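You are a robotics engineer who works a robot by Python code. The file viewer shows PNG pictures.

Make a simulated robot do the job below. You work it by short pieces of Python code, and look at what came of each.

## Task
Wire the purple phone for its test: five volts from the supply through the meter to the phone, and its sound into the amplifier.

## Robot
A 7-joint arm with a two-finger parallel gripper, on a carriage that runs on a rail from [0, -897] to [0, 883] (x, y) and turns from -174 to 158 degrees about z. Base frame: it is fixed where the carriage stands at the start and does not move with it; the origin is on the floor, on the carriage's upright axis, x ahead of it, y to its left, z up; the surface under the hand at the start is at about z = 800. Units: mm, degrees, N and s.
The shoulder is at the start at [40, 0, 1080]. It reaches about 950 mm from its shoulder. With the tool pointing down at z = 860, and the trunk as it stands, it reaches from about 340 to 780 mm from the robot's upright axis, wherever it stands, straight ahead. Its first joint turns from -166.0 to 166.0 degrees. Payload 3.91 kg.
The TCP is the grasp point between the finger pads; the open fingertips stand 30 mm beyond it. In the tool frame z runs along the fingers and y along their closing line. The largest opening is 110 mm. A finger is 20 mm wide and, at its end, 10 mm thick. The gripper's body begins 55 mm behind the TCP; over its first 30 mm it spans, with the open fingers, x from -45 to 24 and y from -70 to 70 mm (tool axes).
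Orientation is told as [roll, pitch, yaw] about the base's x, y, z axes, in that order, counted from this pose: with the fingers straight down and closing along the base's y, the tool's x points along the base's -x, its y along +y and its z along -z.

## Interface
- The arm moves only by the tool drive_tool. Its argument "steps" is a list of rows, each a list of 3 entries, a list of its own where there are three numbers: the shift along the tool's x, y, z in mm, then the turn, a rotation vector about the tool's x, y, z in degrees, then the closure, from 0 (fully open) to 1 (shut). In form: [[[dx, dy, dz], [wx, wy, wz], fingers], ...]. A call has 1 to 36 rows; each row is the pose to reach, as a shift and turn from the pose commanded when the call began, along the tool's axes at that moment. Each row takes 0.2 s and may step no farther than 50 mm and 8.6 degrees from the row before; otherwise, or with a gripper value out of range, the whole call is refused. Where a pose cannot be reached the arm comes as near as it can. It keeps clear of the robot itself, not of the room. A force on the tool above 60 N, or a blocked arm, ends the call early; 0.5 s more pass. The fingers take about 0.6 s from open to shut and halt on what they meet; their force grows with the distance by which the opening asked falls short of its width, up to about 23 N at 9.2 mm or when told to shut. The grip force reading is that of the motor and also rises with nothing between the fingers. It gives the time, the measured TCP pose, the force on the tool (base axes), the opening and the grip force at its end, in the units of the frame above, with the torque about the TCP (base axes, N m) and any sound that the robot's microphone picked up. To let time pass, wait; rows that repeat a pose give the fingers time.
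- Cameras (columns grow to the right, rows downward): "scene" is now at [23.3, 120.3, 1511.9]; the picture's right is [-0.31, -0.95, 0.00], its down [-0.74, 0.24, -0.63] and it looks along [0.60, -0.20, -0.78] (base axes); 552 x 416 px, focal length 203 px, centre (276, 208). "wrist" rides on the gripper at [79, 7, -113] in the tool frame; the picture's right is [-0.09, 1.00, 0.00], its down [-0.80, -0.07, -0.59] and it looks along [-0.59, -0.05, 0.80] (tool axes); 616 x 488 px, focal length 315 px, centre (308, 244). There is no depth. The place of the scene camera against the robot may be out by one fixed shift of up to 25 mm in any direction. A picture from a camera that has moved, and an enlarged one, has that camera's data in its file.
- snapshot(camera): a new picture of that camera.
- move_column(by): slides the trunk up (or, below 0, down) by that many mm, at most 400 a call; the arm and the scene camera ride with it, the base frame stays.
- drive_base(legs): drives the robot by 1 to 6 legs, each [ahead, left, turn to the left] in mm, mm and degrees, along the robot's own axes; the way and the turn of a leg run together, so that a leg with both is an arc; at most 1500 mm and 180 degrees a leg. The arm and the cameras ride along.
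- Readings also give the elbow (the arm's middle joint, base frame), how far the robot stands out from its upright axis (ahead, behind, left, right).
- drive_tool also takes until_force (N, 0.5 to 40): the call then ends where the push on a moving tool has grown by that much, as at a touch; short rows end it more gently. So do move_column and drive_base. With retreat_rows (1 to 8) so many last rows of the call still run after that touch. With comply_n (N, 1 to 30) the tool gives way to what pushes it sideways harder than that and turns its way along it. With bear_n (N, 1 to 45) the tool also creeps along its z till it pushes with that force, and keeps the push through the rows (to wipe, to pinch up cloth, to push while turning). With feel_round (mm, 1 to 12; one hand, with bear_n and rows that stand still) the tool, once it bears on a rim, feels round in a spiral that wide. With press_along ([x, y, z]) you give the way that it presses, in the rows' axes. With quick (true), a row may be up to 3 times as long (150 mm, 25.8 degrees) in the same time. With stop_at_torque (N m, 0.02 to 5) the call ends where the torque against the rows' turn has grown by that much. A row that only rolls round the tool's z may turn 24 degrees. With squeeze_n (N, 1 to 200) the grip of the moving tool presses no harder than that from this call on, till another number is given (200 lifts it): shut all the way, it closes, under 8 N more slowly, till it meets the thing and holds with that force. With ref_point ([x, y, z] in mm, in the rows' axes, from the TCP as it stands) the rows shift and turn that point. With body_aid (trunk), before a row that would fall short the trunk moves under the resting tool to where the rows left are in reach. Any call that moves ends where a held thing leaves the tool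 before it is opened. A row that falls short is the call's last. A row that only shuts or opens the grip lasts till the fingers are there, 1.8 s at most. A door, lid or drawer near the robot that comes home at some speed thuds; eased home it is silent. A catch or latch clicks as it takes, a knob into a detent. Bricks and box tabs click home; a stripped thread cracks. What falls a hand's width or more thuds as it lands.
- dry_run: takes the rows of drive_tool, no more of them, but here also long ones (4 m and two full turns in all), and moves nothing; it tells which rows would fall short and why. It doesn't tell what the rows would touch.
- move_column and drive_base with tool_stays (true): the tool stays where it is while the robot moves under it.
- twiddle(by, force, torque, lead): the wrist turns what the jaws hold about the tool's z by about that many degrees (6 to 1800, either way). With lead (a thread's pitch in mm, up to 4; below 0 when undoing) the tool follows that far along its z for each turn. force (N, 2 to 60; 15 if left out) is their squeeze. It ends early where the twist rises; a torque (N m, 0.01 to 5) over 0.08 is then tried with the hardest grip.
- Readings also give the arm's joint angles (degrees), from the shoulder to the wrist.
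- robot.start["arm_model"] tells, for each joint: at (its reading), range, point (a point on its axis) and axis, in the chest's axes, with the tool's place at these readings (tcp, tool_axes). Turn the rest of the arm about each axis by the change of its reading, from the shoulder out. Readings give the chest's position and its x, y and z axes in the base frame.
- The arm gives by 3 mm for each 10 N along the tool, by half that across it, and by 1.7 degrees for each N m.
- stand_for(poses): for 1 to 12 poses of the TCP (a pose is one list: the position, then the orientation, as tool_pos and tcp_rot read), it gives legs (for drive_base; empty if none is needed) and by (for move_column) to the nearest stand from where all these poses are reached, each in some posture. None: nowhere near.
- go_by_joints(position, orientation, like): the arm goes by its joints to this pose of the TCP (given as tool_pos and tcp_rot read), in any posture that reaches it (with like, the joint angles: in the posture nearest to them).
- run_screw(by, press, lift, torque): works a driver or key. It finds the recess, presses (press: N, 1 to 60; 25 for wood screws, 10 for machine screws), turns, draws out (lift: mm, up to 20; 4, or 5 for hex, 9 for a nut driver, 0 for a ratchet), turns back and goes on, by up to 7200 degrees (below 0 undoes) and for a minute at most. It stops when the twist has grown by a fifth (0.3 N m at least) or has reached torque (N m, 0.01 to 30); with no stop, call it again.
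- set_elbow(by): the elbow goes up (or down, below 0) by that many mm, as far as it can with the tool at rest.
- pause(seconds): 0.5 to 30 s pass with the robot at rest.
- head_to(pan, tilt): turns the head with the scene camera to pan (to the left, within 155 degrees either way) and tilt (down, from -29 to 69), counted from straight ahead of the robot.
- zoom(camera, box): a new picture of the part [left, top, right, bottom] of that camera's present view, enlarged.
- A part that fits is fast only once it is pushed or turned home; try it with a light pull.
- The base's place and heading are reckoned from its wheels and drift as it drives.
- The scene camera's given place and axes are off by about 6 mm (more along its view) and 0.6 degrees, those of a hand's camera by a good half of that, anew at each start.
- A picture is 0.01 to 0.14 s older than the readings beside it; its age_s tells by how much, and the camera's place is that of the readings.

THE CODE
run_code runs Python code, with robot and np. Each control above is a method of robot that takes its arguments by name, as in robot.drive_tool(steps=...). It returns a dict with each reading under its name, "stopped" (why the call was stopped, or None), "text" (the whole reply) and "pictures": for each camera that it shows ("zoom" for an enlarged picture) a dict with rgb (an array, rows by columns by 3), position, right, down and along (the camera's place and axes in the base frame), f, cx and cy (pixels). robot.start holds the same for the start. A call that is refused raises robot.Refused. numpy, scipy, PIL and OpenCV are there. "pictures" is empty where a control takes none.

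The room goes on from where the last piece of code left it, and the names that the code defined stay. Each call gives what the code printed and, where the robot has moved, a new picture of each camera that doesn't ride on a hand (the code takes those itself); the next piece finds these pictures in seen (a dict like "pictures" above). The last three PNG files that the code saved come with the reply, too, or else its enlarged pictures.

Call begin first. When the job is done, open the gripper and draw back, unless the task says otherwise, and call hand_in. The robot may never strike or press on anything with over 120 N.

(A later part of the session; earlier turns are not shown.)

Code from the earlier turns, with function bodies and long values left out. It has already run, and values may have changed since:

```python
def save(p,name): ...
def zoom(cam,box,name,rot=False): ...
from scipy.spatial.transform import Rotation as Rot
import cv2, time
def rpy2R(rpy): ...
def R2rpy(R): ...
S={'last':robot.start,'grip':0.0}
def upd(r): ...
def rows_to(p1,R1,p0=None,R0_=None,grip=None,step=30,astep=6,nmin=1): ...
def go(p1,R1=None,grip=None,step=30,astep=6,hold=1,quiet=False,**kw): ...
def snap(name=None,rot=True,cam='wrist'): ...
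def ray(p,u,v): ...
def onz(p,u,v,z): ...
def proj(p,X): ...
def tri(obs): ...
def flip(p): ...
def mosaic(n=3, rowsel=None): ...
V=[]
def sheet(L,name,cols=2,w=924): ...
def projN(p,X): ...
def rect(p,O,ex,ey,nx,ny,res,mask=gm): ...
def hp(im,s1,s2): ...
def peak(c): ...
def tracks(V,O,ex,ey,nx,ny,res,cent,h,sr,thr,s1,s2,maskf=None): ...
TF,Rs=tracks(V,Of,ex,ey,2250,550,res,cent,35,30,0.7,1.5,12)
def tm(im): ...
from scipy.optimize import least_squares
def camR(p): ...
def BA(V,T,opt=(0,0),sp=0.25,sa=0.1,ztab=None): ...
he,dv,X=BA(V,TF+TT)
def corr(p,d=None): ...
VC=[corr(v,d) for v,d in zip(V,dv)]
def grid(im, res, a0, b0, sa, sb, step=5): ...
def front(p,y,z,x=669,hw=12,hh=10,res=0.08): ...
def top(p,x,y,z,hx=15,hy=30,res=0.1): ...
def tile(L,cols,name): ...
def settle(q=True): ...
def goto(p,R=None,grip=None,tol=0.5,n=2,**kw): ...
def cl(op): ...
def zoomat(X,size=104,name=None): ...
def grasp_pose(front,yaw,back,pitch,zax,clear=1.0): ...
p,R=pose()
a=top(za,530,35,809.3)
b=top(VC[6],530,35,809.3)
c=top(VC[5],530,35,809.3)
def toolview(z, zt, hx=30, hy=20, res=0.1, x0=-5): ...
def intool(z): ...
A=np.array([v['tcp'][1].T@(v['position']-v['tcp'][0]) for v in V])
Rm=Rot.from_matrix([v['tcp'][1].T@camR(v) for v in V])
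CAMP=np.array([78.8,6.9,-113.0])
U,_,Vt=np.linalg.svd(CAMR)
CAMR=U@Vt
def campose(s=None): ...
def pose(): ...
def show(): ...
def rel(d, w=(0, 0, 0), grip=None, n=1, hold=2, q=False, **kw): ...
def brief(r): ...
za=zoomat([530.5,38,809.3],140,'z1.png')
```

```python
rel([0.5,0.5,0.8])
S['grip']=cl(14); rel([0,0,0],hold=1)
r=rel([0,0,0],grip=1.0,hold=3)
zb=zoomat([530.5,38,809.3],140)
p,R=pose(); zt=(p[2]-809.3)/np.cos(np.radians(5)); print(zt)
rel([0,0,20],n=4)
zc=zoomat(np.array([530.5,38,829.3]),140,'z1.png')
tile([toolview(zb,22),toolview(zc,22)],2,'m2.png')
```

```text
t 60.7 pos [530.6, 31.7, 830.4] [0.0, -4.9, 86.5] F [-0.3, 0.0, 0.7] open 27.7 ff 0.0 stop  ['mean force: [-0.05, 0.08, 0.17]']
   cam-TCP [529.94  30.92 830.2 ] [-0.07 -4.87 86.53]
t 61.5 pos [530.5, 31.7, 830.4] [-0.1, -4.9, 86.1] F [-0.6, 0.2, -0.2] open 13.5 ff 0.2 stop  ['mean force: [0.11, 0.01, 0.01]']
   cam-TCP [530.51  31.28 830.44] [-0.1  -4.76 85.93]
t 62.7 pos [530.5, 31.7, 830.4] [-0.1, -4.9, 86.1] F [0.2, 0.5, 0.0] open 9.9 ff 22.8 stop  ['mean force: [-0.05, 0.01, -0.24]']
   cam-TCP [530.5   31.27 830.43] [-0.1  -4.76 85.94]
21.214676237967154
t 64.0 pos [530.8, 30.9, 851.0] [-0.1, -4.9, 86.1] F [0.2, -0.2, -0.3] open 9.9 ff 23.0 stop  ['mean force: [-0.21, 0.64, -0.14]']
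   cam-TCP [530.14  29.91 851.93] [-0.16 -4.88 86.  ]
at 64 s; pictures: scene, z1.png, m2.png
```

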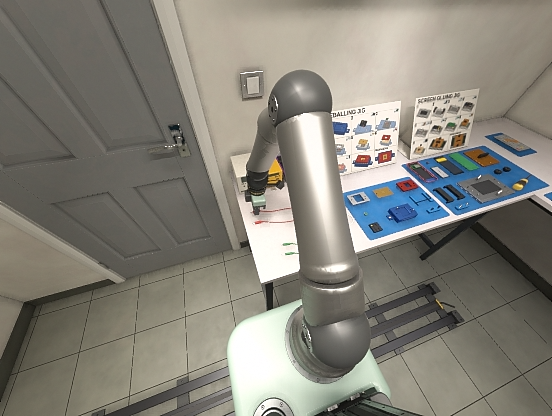

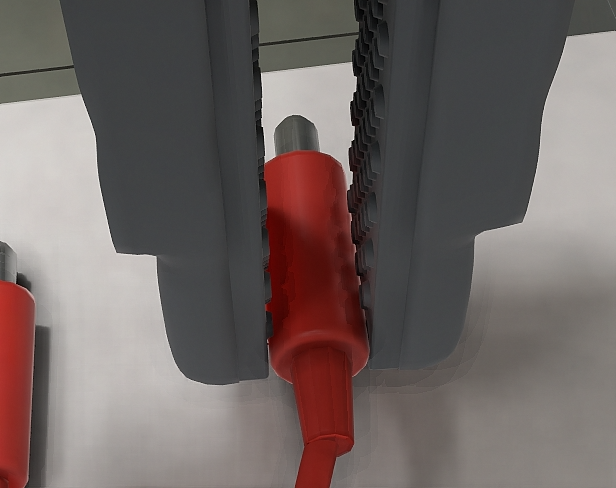

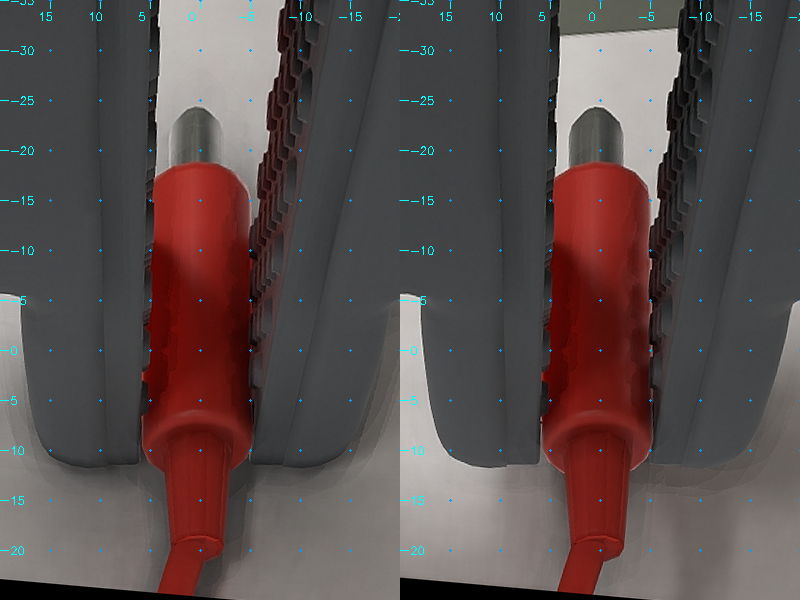

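```python
SOCK=dict(v5=np.array([669.0,0.75,853.85]),mIN=np.array([668.9,-63.15,853.85]),A=np.array([668.85,-107.1,853.85]),C=np.array([668.7,-171.0,853.85]),jP=np.array([668.7,-206.9,853.85]),jA=np.array([668.5,-268.9,853.85]))
def tcp_for(tipw,R,tipt): return np.array(tipw)-R@tipt
Rins=rpy2R([0,-5,0]); fw=Rins.T@np.array([1.,0,0])
tipt=np.array([0,0.3,21.9])+24.2*fw; print(tipt)
go([540,10,890],[0,-5,70],step=15,astep=4)
Pp=tcp_for(SOCK['mIN']-[25,0,0],Rins,tipt); print(Pp)
go(Pp+[-20,0,10],Rins,step=12,astep=5)
go(Pp,Rins,step=10); settle(False); show()
zd=zoomat(SOCK['mIN']-[15,0,0],140,'z1.png'); save(flip(snap()),'w.png')
```

```text
[-24.11   0.3   24.01]
t 65.4 pos [540.0, 9.8, 889.6] [0.3, -5.0, 70.3] F [0.0, 0.4, -0.5] open 9.9 ff 22.8 stop  []
[617.79 -63.45 875.67]
t 68.9 pos [599.0, -62.8, 885.7] [0.3, -5.3, 0.0] F [0.3, 0.2, -0.1] open 9.9 ff 23.2 stop  []
t 69.9 pos [617.2, -63.5, 876.0] [-0.1, -5.0, -0.4] F [0.8, 0.1, -0.2] open 9.9 ff 23.2 stop  []
t 70.4 pos [617.2, -63.4, 875.7] [-0.1, -5.0, -0.4] F [0.3, 0.8, 0.5] open 9.9 ff 23.2 stop  ['mean force: [0.09, 0.13, -0.48]']
   cam-TCP [617.18 -62.99 875.38] [-0.16 -5.04 -0.31]
at 70 s; pictures: scene, z1.png, w.png
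```

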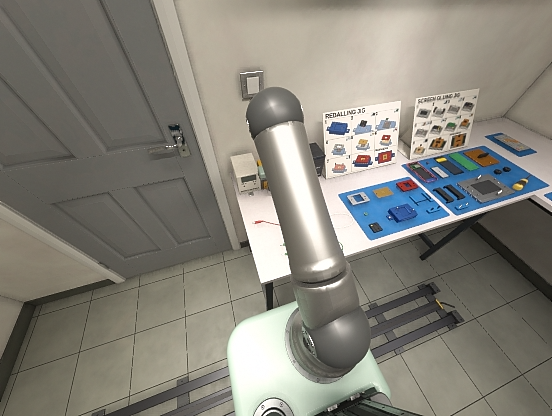

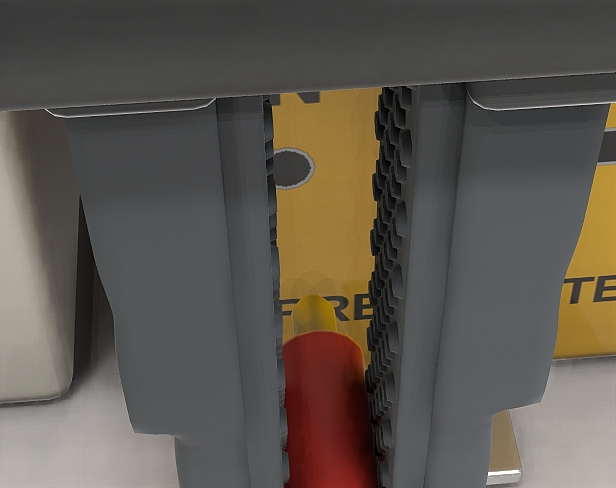

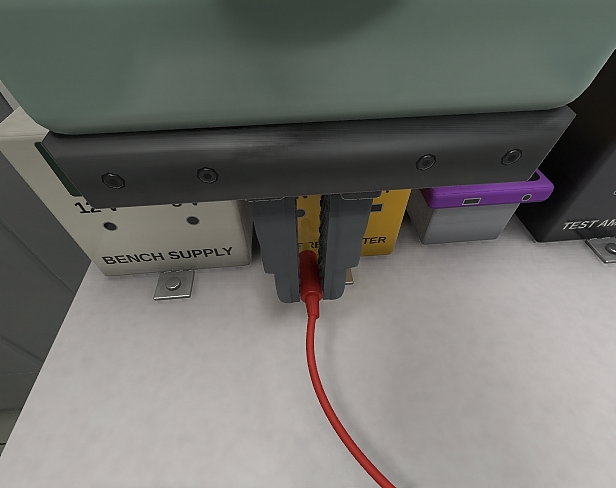

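```python
REF=[]
for j,t in enumerate(TF):
    k=t[1][0][0]; Xj=X[j]; h=35
    im=rect(VC[k],Xj+[0,h*0.2,h*0.2],[0,-1,0],[0,0,-1],2*h+1,2*h+1,0.2,None); REF.append((Xj.copy(),hp(im,1.5,12)))
def strip(n=3,v0=165,v1=None):
    base=snap(); W,H=616,488; out=np.zeros((H*n,W*n,3),np.uint8); f=base['f']*n; cx=base['cx']*n; cy=base['cy']*n
    out[:]=cv2.resize(np.asarray(base['rgb']).astype(np.uint8),None,fx=n,fy=n,interpolation=cv2.INTER_CUBIC)
    for i in range(n):
        z=robot.zoom(camera='wrist',box=[i*W/n,v0,(i+1)*W/n,v0+H/n])['pictures']['zoom']; s=f/z['f']
        M=np.array([[s,0,cx-0.5-s*(z['cx']-0.5)],[0,s,cy-0.5-s*(z['cy']-0.5)]])
        im=cv2.warpAffine(np.asarray(z['rgb']).astype(np.uint8),M,(W*n,H*n),flags=cv2.INTER_LINEAR,borderMode=cv2.BORDER_REPLICATE)
        out[v0*n:v0*n+H,i*W:(i+1)*W]=im[v0*n:v0*n+H,i*W:(i+1)*W]
    q=dict(base); q.update(rgb=out,f=f,cx=cx,cy=cy); return q
def place(z,p,R):
    q=intool(z); q.update(position=p+R@q['position'],right=R@q['right'],down=R@q['down'],along=R@q['along']); return q
def fix(verbose=True):
    s=strip(); p0,Rr=campose(s); v=place(s,p0,Rr); obs=[]; h=35; sr=25
    for Xj,T in REF:
        uv=proj(v,Xj)
        if not(30<uv[0]<616*3-30 and 30<uv[1]<320*3): continue
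        im=rect(v,Xj+[0,(h+sr)*0.2,(h+sr)*0.2],[0,-1,0],[0,0,-1],2*(h+sr)+1,2*(h+sr)+1,0.2,None)
        pk=peak(cv2.matchTemplate(hp(im,1.5,12),T,cv2.TM_CCOEFF_NORMED))
        if pk and pk[2]>0.78: obs.append((Xj,proj(v,Xj+[0,-(pk[0]-sr)*0.2,-(pk[1]-sr)*0.2])))
    def mk(x): return p0+x[:3],Rot.from_rotvec(x[3:],degrees=True).as_matrix()@Rr
    def res(x):
        vv=place(s,*mk(x)); return np.r_[np.array([proj(vv,a)-b for a,b in obs]).ravel()/0.5,x[:3]/0.8,x[3:]/0.1]
    sol=least_squares(res,np.zeros(6),loss='soft_l1'); p,R=mk(sol.x)
    sd=np.sqrt(np.diag(np.linalg.inv(sol.jac.T@sol.jac)))
    if verbose: print('   FIX n',len(obs),'rms',np.round(np.sqrt(np.mean(sol.fun[:-6]**2))*0.5,2),'p',p,'rpy',R2rpy(R),'d',sol.x,'sd',sd[:3])
    return p,R,s
p,R,s=fix(); print('tip',p+R@tipt, SOCK['mIN'])
tile([toolview(zc,22),toolview(zd,22)],2,'m2.png')
```

```text
FIX n 11 rms 0.16 p [617.15 -64.64 875.69] rpy [-0.13 -5.04 -0.38] d [-0.03 -1.65  0.31  0.03  0.   -0.07] sd [0.1 0.1 0.1]
tip [643.28 -64.57 853.89] [668.9  -63.15 853.85]
at 70 s; pictures: m2.png
```

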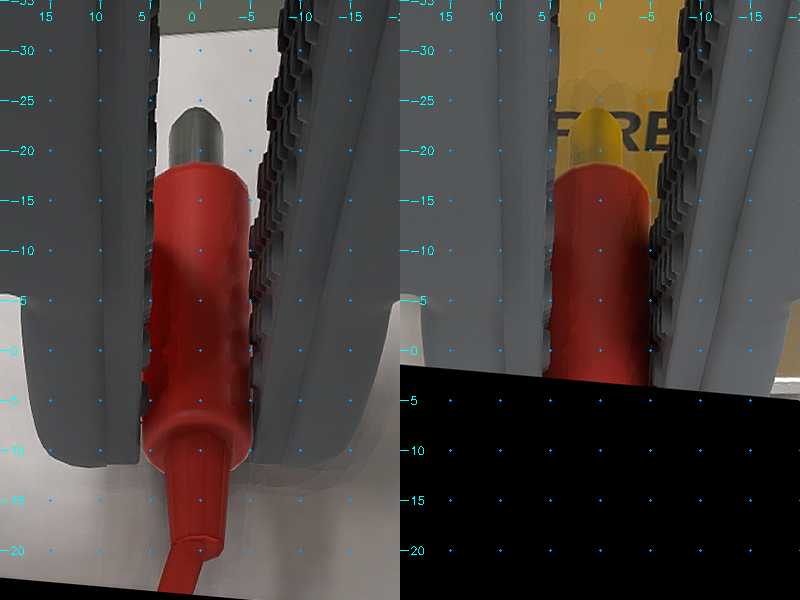

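```python
def aim(sock,gap,Rt,tipt,n=2,tol=0.3):
    for i in range(n+1):
        p,R,s=fix(); tip=p+R@tipt; e=sock-[gap,0,0]-tip; w=Rot.from_matrix(Rt@R.T).as_rotvec(degrees=True); print('   tip err',e,'rot',w)
        if i==n or (np.linalg.norm(e[1:])<tol and abs(e[0])<1 and np.linalg.norm(w)<0.5): break
        d=tcp_for(sock-[gap,0,0],Rt,tipt)-p
        rel(d,w,n=int(max(1,np.ceil(np.linalg.norm(d)/6),np.ceil(np.linalg.norm(w)/2))),hold=3,q=True)
    return p,R,s
p,R,s=aim(SOCK['mIN'],3,Rins,tipt)
zd=zoomat(SOCK['mIN']-[8,0,0],104,'z1.png')
```

```text
FIX n 11 rms 0.16 p [617.15 -64.64 875.69] rpy [-0.13 -5.04 -0.38] d [-0.03 -1.65  0.31  0.03  0.   -0.07] sd [0.1 0.1 0.1]
   tip err [22.63  1.42 -0.04] rot [0.13 0.04 0.39]
   FIX n 15 rms 0.22 p [639.51 -63.42 876.35] rpy [-0.15 -5.05  0.14] d [ 0.62  0.29 -0.17  0.02  0.01 -0.07] sd [0.07 0.06 0.06]
   tip err [ 0.26 -0.04 -0.71] rot [ 0.15  0.05 -0.13]
   FIX n 15 rms 0.22 p [639.5  -63.41 876.42] rpy [-0.15 -5.06  0.14] d [ 0.6   0.3  -0.2   0.03  0.01 -0.08] sd [0.07 0.06 0.06]
   tip err [ 0.27 -0.04 -0.78] rot [ 0.15  0.06 -0.13]
at 73 s; pictures: scene, z1.png
```

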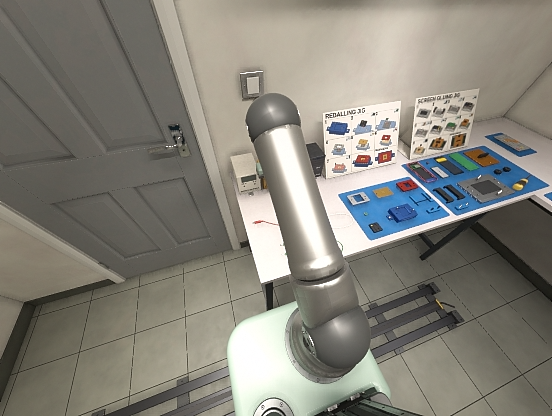

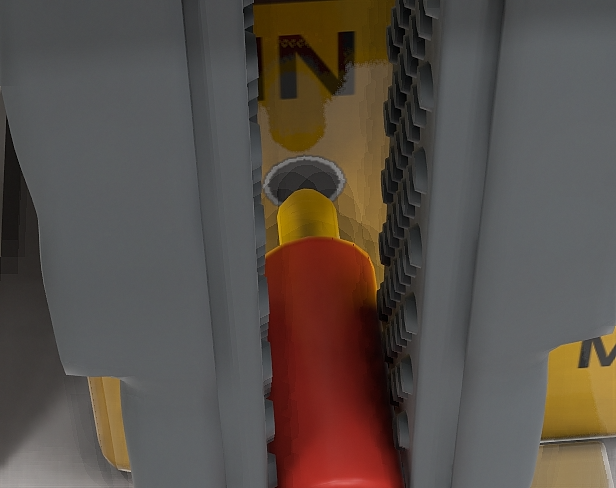

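```python
r=rel([8,0,0],n=8,hold=2,until_force=5)
p,R,s=fix(); print('tip',p+R@tipt-SOCK['mIN'])
zd=zoomat(SOCK['mIN']-[8,0,0],104,'z1.png')
```

```text
t 75.1 pos [646.4, -62.6, 875.3] [0.0, -4.8, -0.1] F [0.7, -0.4, -0.2] open 9.9 ff 23.1 stop stopped in row 9: the force on the tool changed by as much as was asked; the commanded pos []
   cam-TCP [647.54 -63.76 875.06] [-0.01 -4.78 -0.02]
   FIX n 14 rms 0.16 p [646.34 -63.5  875.56] rpy [ 0.03 -4.74 -0.06] d [-1.2   0.26  0.5   0.04  0.04 -0.03] sd [0.06 0.07 0.06]
tip [ 3.45 -0.06 -0.22]
at 75 s; pictures: scene, z1.png
```

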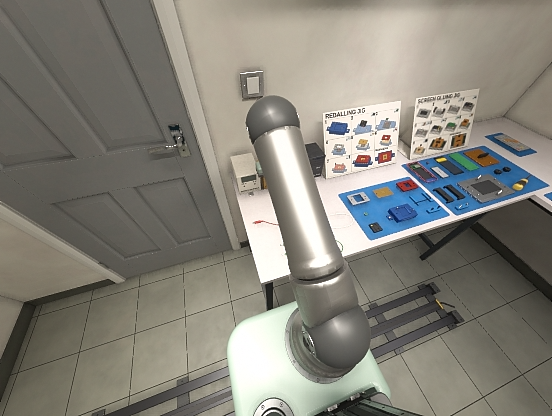

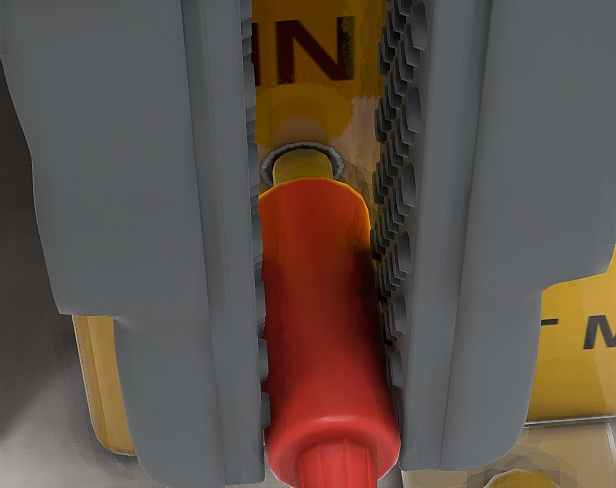

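```python
for i in range(5):
    r=rel([1.5,0,0],n=2,hold=3,q=True); brief(r)
    if r['force'][0]<-18: break
p,R,s=fix(); print('tip',p+R@tipt-SOCK['mIN'])
zd=zoomat(SOCK['mIN']-[12,0,0],104,'z1.png')
tile([toolview(zc,22),toolview(zd,22)],2,'m2.png')
```

```text
t 76.2 pos [646.5, -62.7, 875.3] [0.2, -4.6, 0.1] F [-2.8, 0.1, 1.0] open 9.9 ff 23.4 stop  ['mean force: [-2.55, 0.45, 0.87]']
t 77.3 pos [646.9, -62.6, 875.3] [0.1, -4.5, 0.0] F [-5.0, 0.8, 3.5] open 9.9 ff 23.2 stop  ['mean force: [-5.84, -0.3, 2.36]']
t 78.4 pos [646.9, -62.4, 876.4] [0.0, -4.3, 0.0] F [-6.5, -0.7, 1.7] open 9.9 ff 22.8 stop  ['mean force: [-6.99, -0.06, 1.41]']
t 79.5 pos [649.2, -62.0, 875.0] [0.3, -4.1, 0.1] F [-9.3, 1.8, 1.3] open 9.9 ff 22.7 stop  ['mean force: [-9.64, 0.35, 3.7]']
t 80.6 pos [649.8, -64.1, 877.4] [0.3, -4.0, 0.1] F [-12.5, 2.0, 4.1] open 9.9 ff 22.7 stop  ['mean force: [-12.45, 1.4, 4.42]']
   FIX n 14 rms 0.17 p [649.15 -63.61 875.81] rpy [ 0.19 -3.97  0.01] d [-0.82 -0.7   0.57  0.   -0.04 -0.07] sd [0.06 0.07 0.06]
tip [ 5.96 -0.08 -0.32]
at 81 s; pictures: scene, z1.png, m2.png
```

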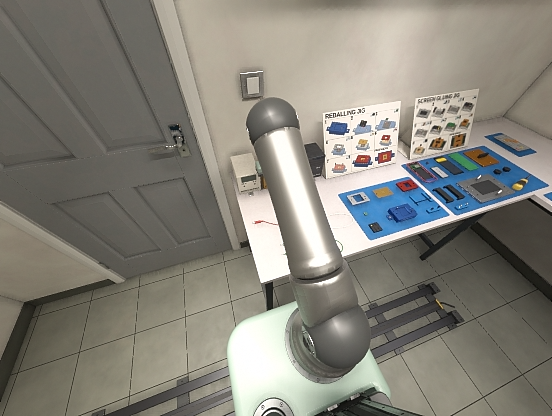

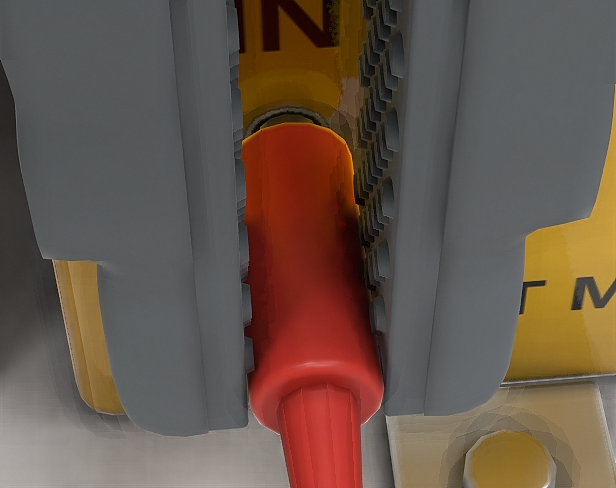

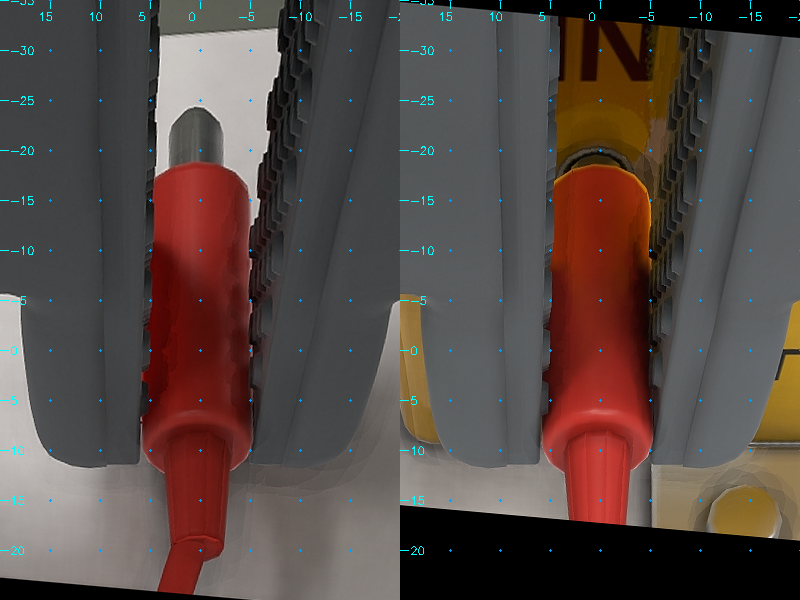

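```python
def mf(r): 
    return np.array(r.get('mean force',r['force']),float)
r=rel([0.5,0.2,0.9],w=[0,-0.7,0],n=1,hold=3,q=True); brief(r)
for i in range(4):
    F=mf(r); r=rel([1.5,F[1]*0.1,F[2]*0.2],n=2,hold=3,q=True); brief(r)
    if mf(r)[0]<-20: break
p,R,s=fix(); print('tip',p+R@tipt-SOCK['mIN'])
zd=zoomat(SOCK['mIN']-[12,0,0],104,'z1.png')
tile([toolview(zc,22),toolview(zd,22)],2,'m2.png')
```

```text
t 81.5 pos [651.9, -62.3, 875.0] [-0.3, -4.9, -0.1] F [-10.1, 0.0, 0.9] open 9.9 ff 23.0 stop  ['mean force: [-8.54, -0.23, 0.76]']
t 82.6 pos [651.7, -62.6, 876.5] [-0.2, -4.9, 0.1] F [-8.6, 0.0, -0.3] open 9.9 ff 23.6 stop  ['mean force: [-8.97, -0.23, -0.2]', 'heard: snap']
t 83.7 pos [653.1, -62.2, 876.1] [-0.3, -4.6, 0.0] F [-11.9, -0.2, 0.1] open 9.9 ff 23.1 stop  ['mean force: [-12.31, 0.03, 0.62]']
t 84.8 pos [653.2, -62.2, 876.1] [-0.2, -4.4, 0.0] F [-14.4, 0.1, 0.3] open 9.9 ff 23.2 stop  ['mean force: [-15.19, 0.23, 1.12]']
t 85.9 pos [653.3, -62.2, 876.2] [-0.2, -4.1, 0.0] F [-20.6, -0.7, 1.2] open 9.9 ff 23.2 stop  ['mean force: [-21.03, 0.24, 1.44]']
   FIX n 14 rms 0.17 p [652.93 -63.45 875.65] rpy [-0.17 -4.09  0.  ] d [-1.32 -0.79 -0.56 -0.03 -0.01 -0.02] sd [0.06 0.07 0.06]
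tip [ 9.79 -0.07 -0.42]
at 86 s; pictures: scene, z1.png, m2.png
```

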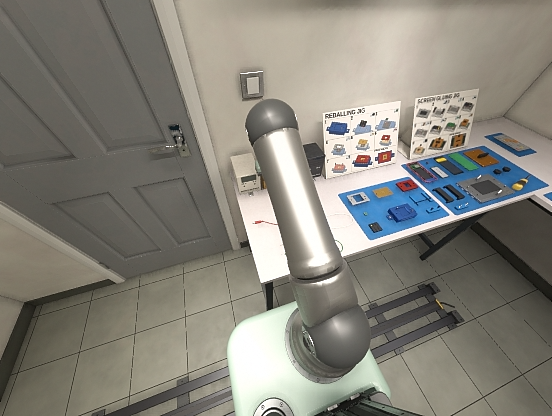

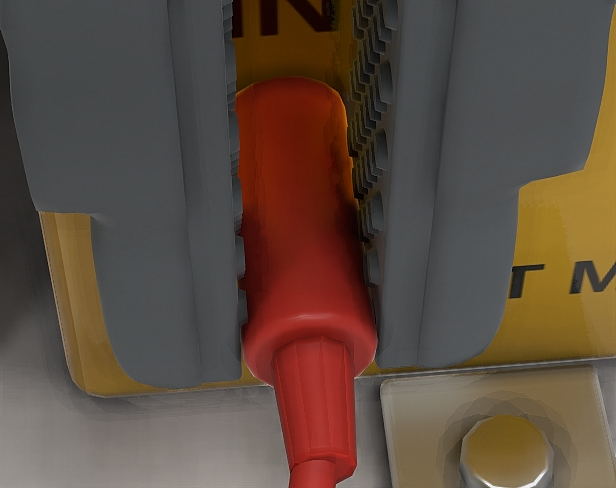

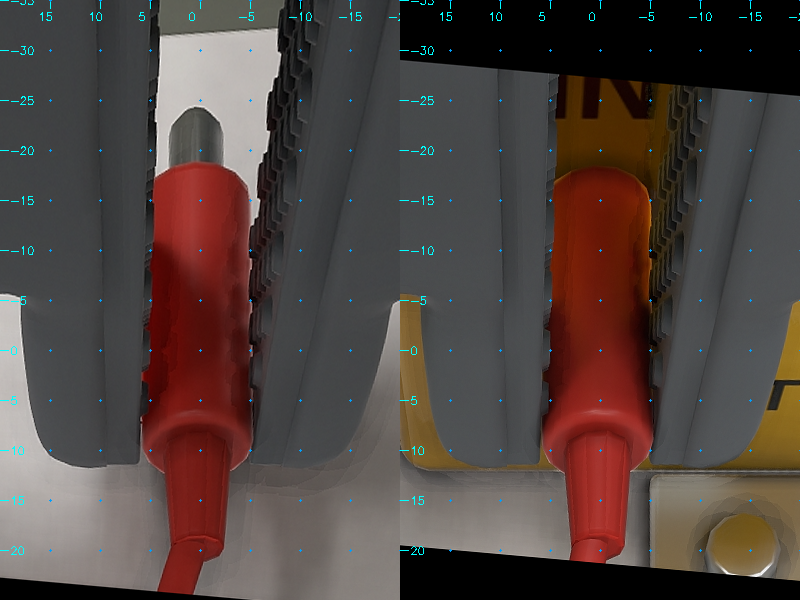

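```python
def unload():
    r=S['last']
    for i in range(6):
        F=mf(r)
        if np.linalg.norm(F)<2.0: break
        r=rel([F[0]*0.28,F[1]*0.15,F[2]*0.2],n=2,hold=3,q=True); brief(r)
unload()
rel([0,0,0],grip=cl(22),hold=3)
rel([-5,0,40],n=5)
go([560,-40,930],[0,0,0]); 
va=corr(snap()); save(flip(va),'w.png')
go([520,-40,960],[0,10,0],grip=cl(110)); settle()
vb=corr(mosaic(2)); save(flip(vb),'w2.png')
```

```text
t 87.0 pos [652.9, -62.2, 875.9] [-0.3, -5.0, 0.0] F [-5.1, -0.5, -0.9] open 9.9 ff 22.9 stop  ['mean force: [-4.74, -0.33, -1.19]']
t 88.1 pos [652.9, -62.2, 875.9] [-0.3, -5.1, 0.0] F [-2.5, -1.0, -4.1] open 9.9 ff 23.0 stop  ['mean force: [-2.41, -1.26, -3.57]']
t 89.2 pos [652.8, -62.2, 875.8] [-0.3, -5.3, 0.0] F [-1.0, -1.1, -3.1] open 9.9 ff 23.4 stop  ['mean force: [0.38, -0.54, -2.99]']
t 90.3 pos [652.7, -62.2, 875.8] [-0.3, -5.4, 0.0] F [0.1, 0.3, -1.3] open 9.9 ff 22.9 stop  ['mean force: [-0.28, -0.09, -0.26]']
t 91.5 pos [652.5, -63.2, 875.1] [-0.3, -5.4, 0.0] F [0.2, 0.3, -0.7] open 21.6 ff 0.0 stop  ['mean force: [0.0, 0.23, 0.12]']
   cam-TCP [651.72 -63.98 875.79] [-0.37 -5.41  0.09]
t 93.0 pos [646.7, -62.5, 914.3] [-0.3, -5.5, 0.0] F [-0.7, -0.4, 0.2] open 21.6 ff 0.0 stop  ['mean force: [0.4, 0.11, 0.12]']
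   cam-TCP [646.47 -62.38 914.26] [-0.36 -5.33  0.15]
t 94.5 pos [562.8, -40.9, 931.2] [0.1, -0.2, 0.1] F [0.0, -0.4, 0.1] open 21.6 ff 0.0 stop  []
t 95.4 pos [520.4, -39.6, 961.8] [-0.1, 10.0, -0.1] F [0.0, 0.4, 0.2] open 110.2 ff 0.0 stop  []
at 96 s; pictures: scene, w.png, w2.png
```

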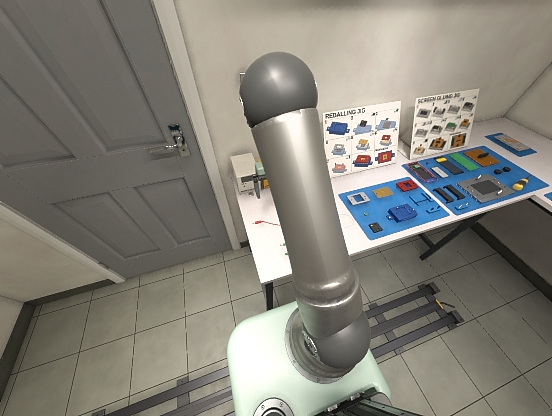

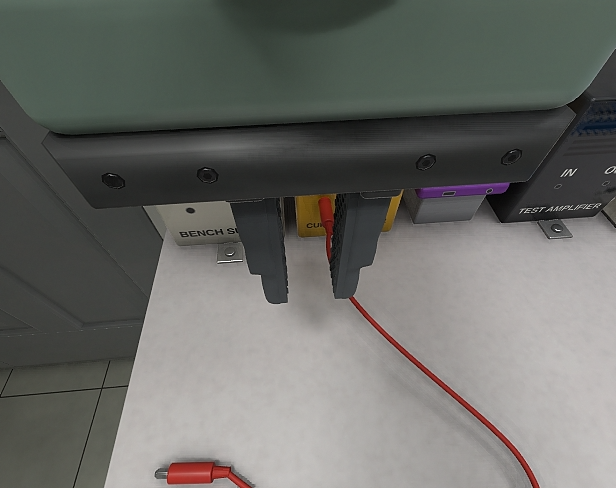

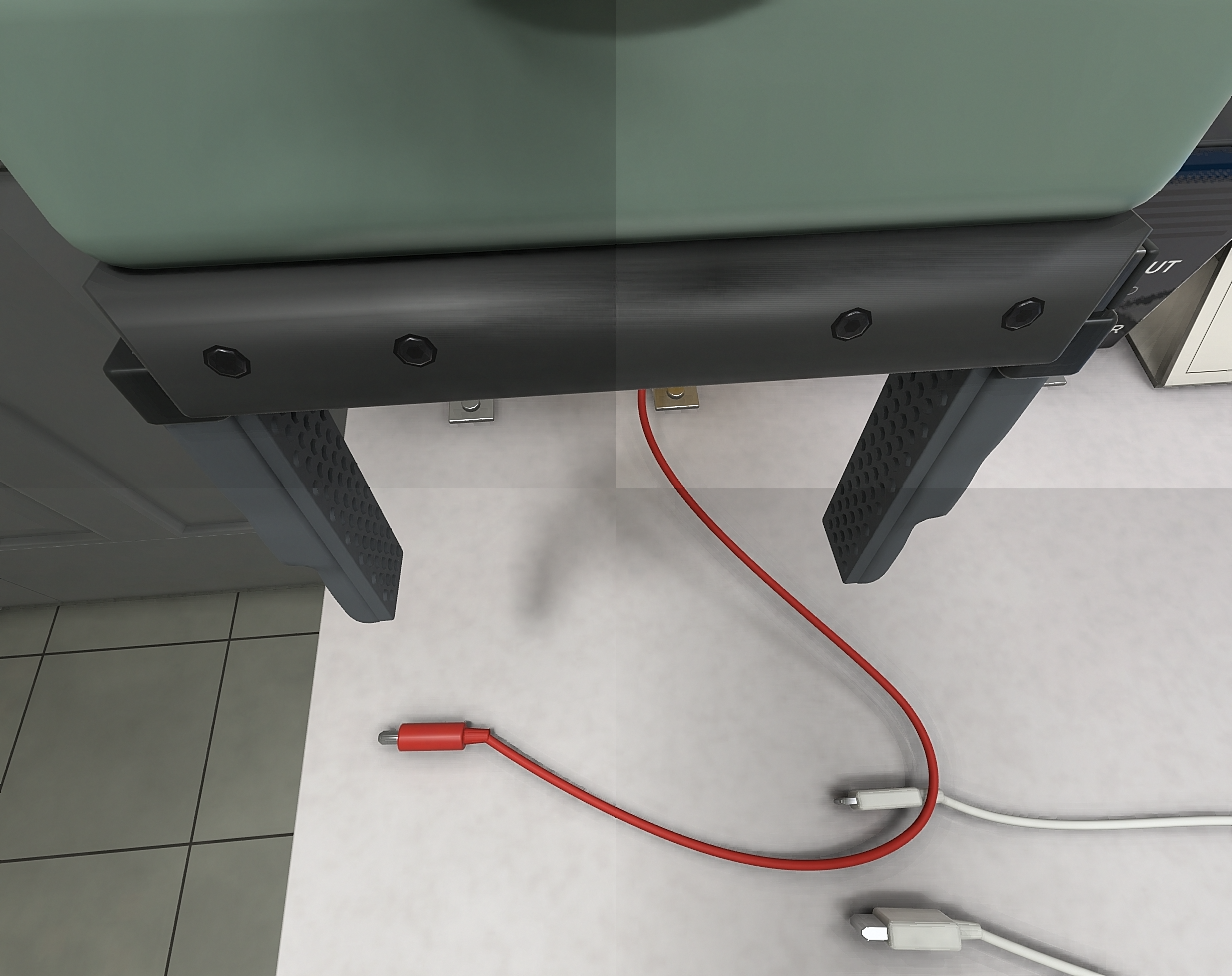

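```python
Rg=rpy2R([0,-5,86])
go([491,33,872],Rg,grip=cl(28)); settle(); show()
za=zoomat([491,38,809.3],140,'z1.png')
tile([top(vb,490,35,809.3),top(za,490,35,809.3)],1,'m.png')
```

```text
t 99.3 pos [488.4, 34.7, 872.9] [-0.1, -5.4, 85.9] F [-0.5, -0.7, -0.4] open 28.4 ff 0.0 stop  []
   cam-TCP [488.12  34.53 873.38] [ 0.06 -5.38 85.83]
at 100 s; pictures: scene, z1.png, m.png
```

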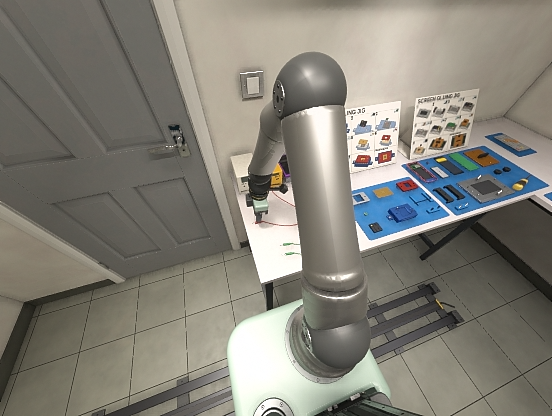

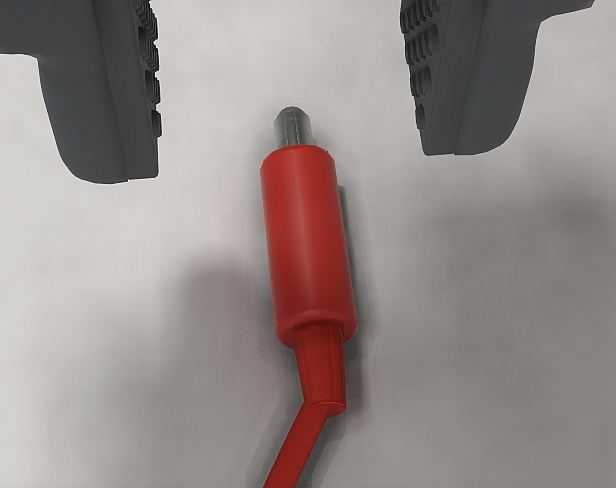

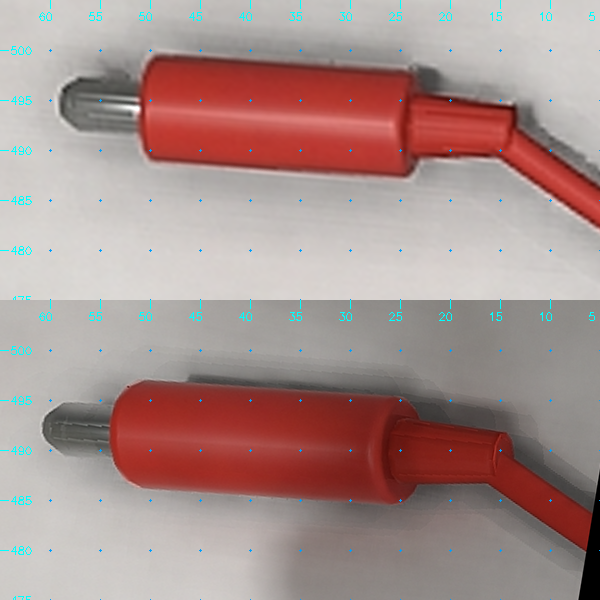

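```python
def touchdown(maxd=12):
    r=rel([0,0,-maxd],n=int(maxd/0.75),hold=2,until_force=2.5,q=True); brief(r); show(); return r
go([490.8,34.6,838],[0,-5,86.3]); show()
r=touchdown(11)
za=zoomat([491,38,809.3],140,'z1.png')
tile([toolview(zb,22),toolview(za,21.2)],2,'m2.png')
```

```text
t 100.7 pos [490.9, 34.0, 838.9] [0.2, -5.1, 86.2] F [-0.1, -0.2, -0.8] open 28.4 ff 0.1 stop  []
   cam-TCP [492.31  33.69 838.44] [ 0.19 -4.91 86.3 ]
t 103.7 pos [491.9, 34.3, 830.3] [0.1, -5.0, 86.2] F [-0.2, -0.5, -0.3] open 28.5 ff 0.0 stop stopped in row 12: the force on the tool changed by as much as was asked; the commanded po []
   cam-TCP [492.62  34.36 830.73] [ 0.13 -4.9  86.3 ]
at 104 s; pictures: scene, z1.png, m2.png
```

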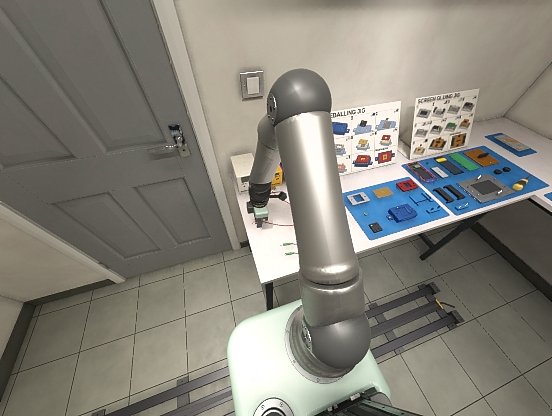

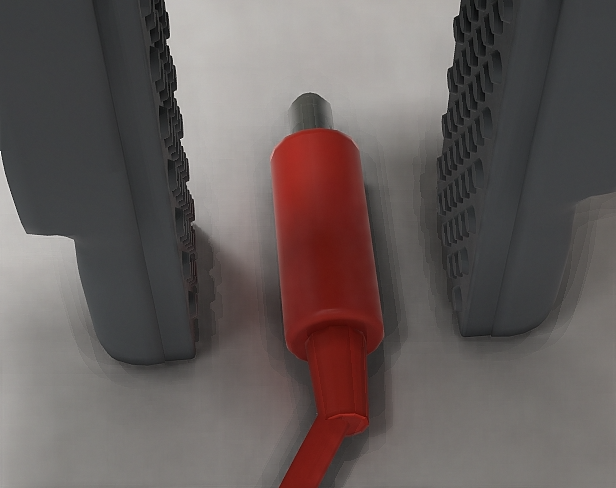

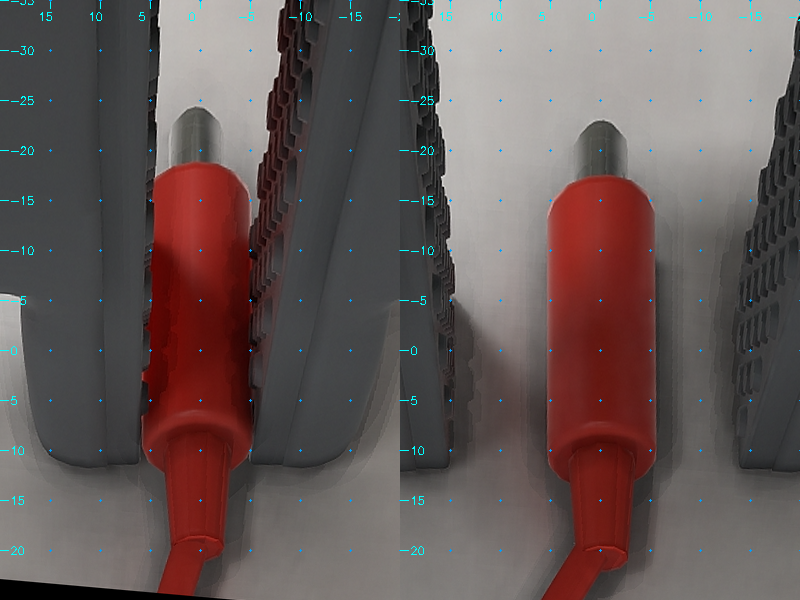

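```python
rel([0,-1,1.0],q=True)
rel([0,0,0],grip=cl(14),hold=1,q=True)
r=rel([0,0,0],grip=1.0,hold=3)
zb2=zoomat([491,38,809.3],140)
rel([0,0,30],n=4)
zc2=zoomat(np.array([491,38,839.3]),140)
tile([toolview(zc,22),toolview(zb2,22),toolview(zc2,22)],3,'m2.png')
go([520,25,885],[0,-5,55],step=12,astep=4)
Pp=tcp_for(SOCK['v5']-[25,0,0],Rins,tipt); print(Pp)
go(Pp+[-20,0,5],Rins,step=10,astep=5)
go(Pp,Rins,step=10); settle(False); show()
save(flip(snap()),'w.png')
```

```text
t 106.4 pos [492.0, 34.1, 831.3] [0.2, -5.1, 86.2] F [0.1, -0.2, -0.3] open 9.7 ff 23.3 stop  ['mean force: [0.07, -0.07, 0.12]']
   cam-TCP [492.66  34.88 831.8 ] [ 0.1  -4.82 86.24]
t 107.7 pos [492.4, 34.5, 862.5] [0.2, -5.1, 86.2] F [0.3, -0.2, -0.5] open 9.7 ff 22.4 stop  ['mean force: [-0.02, 0.55, -0.09]']
   cam-TCP [490.87  33.31 860.89] [ 0.2  -4.88 86.24]
t 109.7 pos [521.2, 25.8, 886.3] [0.0, -5.0, 55.1] F [0.2, 0.0, -0.4] open 9.7 ff 22.7 stop  []
[617.89   0.45 875.67]
t 112.8 pos [598.0, -0.5, 879.2] [-0.1, -4.9, -0.1] F [-0.8, -0.5, 0.0] open 9.7 ff 23.0 stop  []
t 113.9 pos [617.2, 1.5, 876.9] [0.2, -5.1, -0.1] F [-0.6, 1.4, -0.1] open 9.7 ff 23.2 stop  []
t 114.4 pos [617.0, 1.2, 877.0] [0.5, -5.1, -0.2] F [0.6, -0.3, -0.2] open 9.7 ff 23.1 stop  ['mean force: [-0.35, 0.13, -0.13]']
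   cam-TCP [616.47   0.42 877.27] [ 0.33 -5.01 -0.01]
at 114 s; pictures: scene, m2.png, w.png
```

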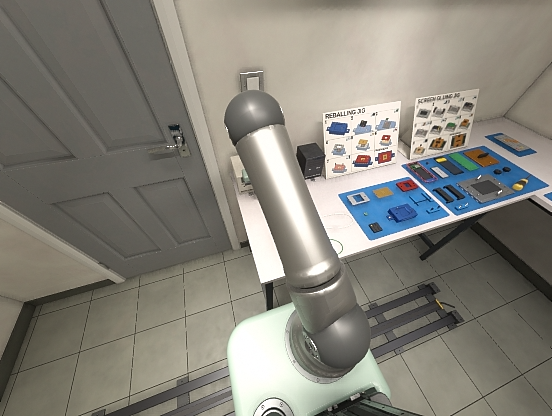

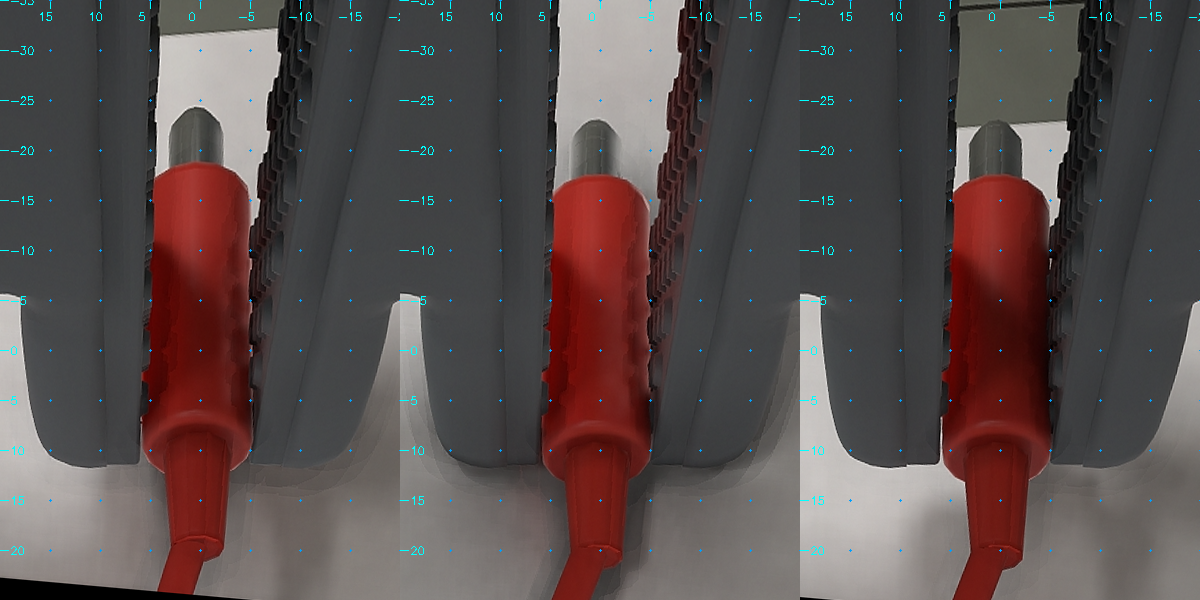

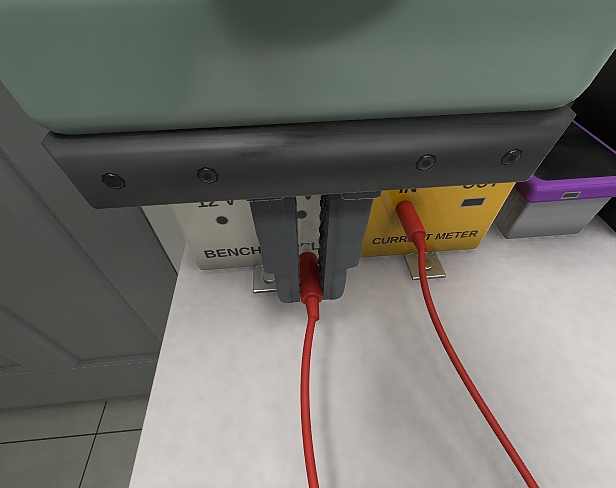

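```python
tipt=np.array([0,0.3,22.0])+22.9*fw
p,R,s=aim(SOCK['v5'],3,Rins,tipt,n=1)
zd=zoomat(SOCK['v5']-[8,0,0],104,'z1.png')
r=rel([8,0,0],n=8,hold=2,until_force=5)
p,R,s=fix(); print('tip',p+R@tipt-SOCK['v5'])
zd=zoomat(SOCK['v5']-[8,0,0],104,'z2.png')
```

```text
FIX n 9 rms 0.13 p [617.17  -0.36 876.97] rpy [ 0.36 -5.02 -0.12] d [ 0.7  -0.78 -0.3   0.03 -0.01 -0.11] sd [0.15 0.14 0.15]
   tip err [24.01  0.72 -1.21] rot [-0.35  0.02  0.09]
   FIX n 11 rms 0.11 p [641.81   0.6  875.75] rpy [-0.13 -4.85 -0.1 ] d [-0.42 -1.58  0.9  -0.01 -0.01 -0.04] sd [0.09 0.08 0.09]
   tip err [-0.56 -0.05  0.08] rot [ 0.13 -0.15  0.11]
t 118.2 pos [648.1, 1.7, 876.5] [-0.1, -4.9, -0.1] F [0.7, -0.2, -0.8] open 9.7 ff 23.2 stop stopped in row 8: the force on the tool changed by as much as was asked; the commanded pos []
   cam-TCP [648.1    1.18 876.32] [-0.24 -4.93 -0.09]
   FIX n 11 rms 0.13 p [647.06   0.49 875.92] rpy [-0.17 -4.89 -0.13] d [-1.04 -0.7  -0.39  0.08  0.03 -0.03] sd [0.09 0.09 0.09]
tip [ 2.84 -0.09  0.11]
at 118 s; pictures: scene, z1.png, z2.png
```

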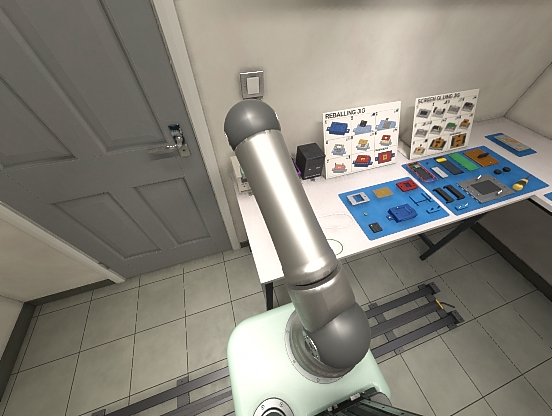

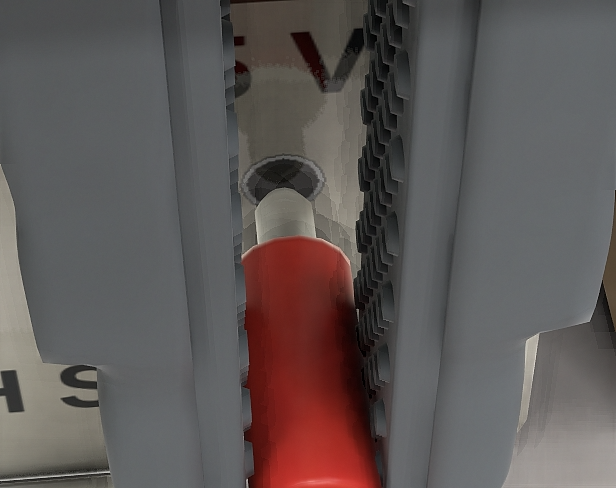

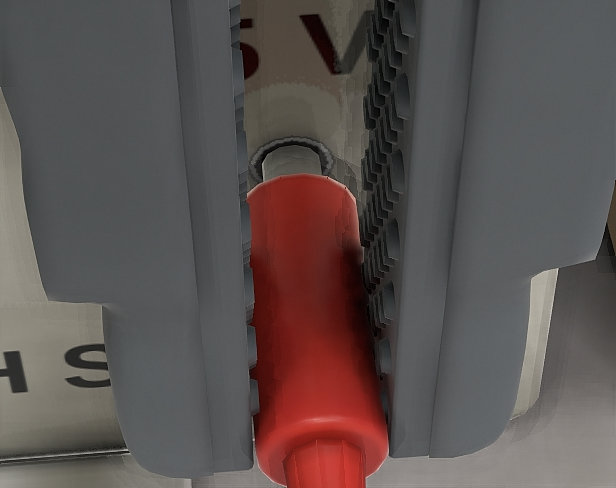

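```python
def home(N=12,Fmax=18,stepx=1.5):
    r=S['last']; Fp=0; snapd=False
    for i in range(N):
        F=mf(r); dF=-F[0]-Fp; Fp=-F[0]
        r=rel([stepx,F[1]*0.1,F[2]*0.2],w=[0,-0.04*dF,0],n=2,hold=3,q=True); brief(r)
        if 'heard' in r['text']: snapd=True
        if mf(r)[0]<-Fmax: break
    return snapd
print(home())
p,R,s=fix(); print('tip',p+R@tipt-SOCK['v5'])
zd=zoomat(SOCK['v5']-[12,0,0],104,'z1.png')
tile([toolview(zc2,22),toolview(zd,22)],2,'m2.png')
```

```text
t 119.3 pos [648.2, 1.6, 876.5] [-0.2, -4.9, -0.1] F [-2.8, 0.1, -0.1] open 9.7 ff 22.9 stop  ['mean force: [-2.44, 0.53, 0.47]']
t 120.4 pos [648.1, 1.7, 876.5] [-0.4, -4.9, -0.1] F [-5.2, 0.7, 0.7] open 9.7 ff 23.0 stop  ['mean force: [-5.55, -1.04, 0.48]']
t 121.5 pos [648.2, 2.1, 875.7] [-0.4, -4.9, -0.1] F [-7.8, -1.3, 1.0] open 9.7 ff 23.1 stop  ['mean force: [-7.1, -1.57, 1.19]']
t 122.6 pos [648.3, 2.5, 876.1] [-0.3, -4.8, 0.0] F [-8.4, 0.8, 3.0] open 9.7 ff 22.9 stop  ['mean force: [-8.93, 0.81, 2.09]']
t 123.7 pos [650.0, 1.5, 876.2] [-0.2, -4.4, 0.0] F [-10.2, -0.8, 1.3] open 9.7 ff 23.1 stop  ['mean force: [-10.93, -0.29, 0.7]']
t 124.8 pos [652.9, 2.1, 876.6] [-0.2, -5.0, 0.0] F [-7.7, -0.1, 0.5] open 9.7 ff 23.0 stop  ['mean force: [-8.5, -0.39, -0.1]', 'heard: snap']
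t 125.9 pos [653.1, 1.5, 875.9] [-0.1, -4.7, -0.1] F [-12.2, -1.2, 0.8] open 9.7 ff 23.3 stop  ['mean force: [-11.97, -0.62, 0.8]']
t 127.0 pos [653.1, 1.5, 876.0] [-0.1, -4.7, -0.1] F [-13.0, 0.4, 0.5] open 9.7 ff 22.8 stop  ['mean force: [-12.88, -0.34, 0.81]']
t 128.1 pos [653.2, 1.4, 876.0] [0.0, -4.3, -0.1] F [-16.9, 0.8, 1.8] open 9.7 ff 23.0 stop  ['mean force: [-17.43, 0.73, 1.4]']
t 129.2 pos [653.4, 1.5, 876.1] [-0.2, -4.1, -0.2] F [-19.5, -1.0, 1.5] open 9.7 ff 23.1 stop  ['mean force: [-20.06, -0.48, 1.43]']
True
   FIX n 11 rms 0.12 p [653.43   0.42 876.18] rpy [-0.05 -4.14 -0.11] d [-0.85 -0.3  -0.54 -0.01  0.01 -0.04] sd [0.08 0.07 0.09]
tip [ 8.92 -0.1   0.04]
at 129 s; pictures: scene, z1.png, m2.png
```

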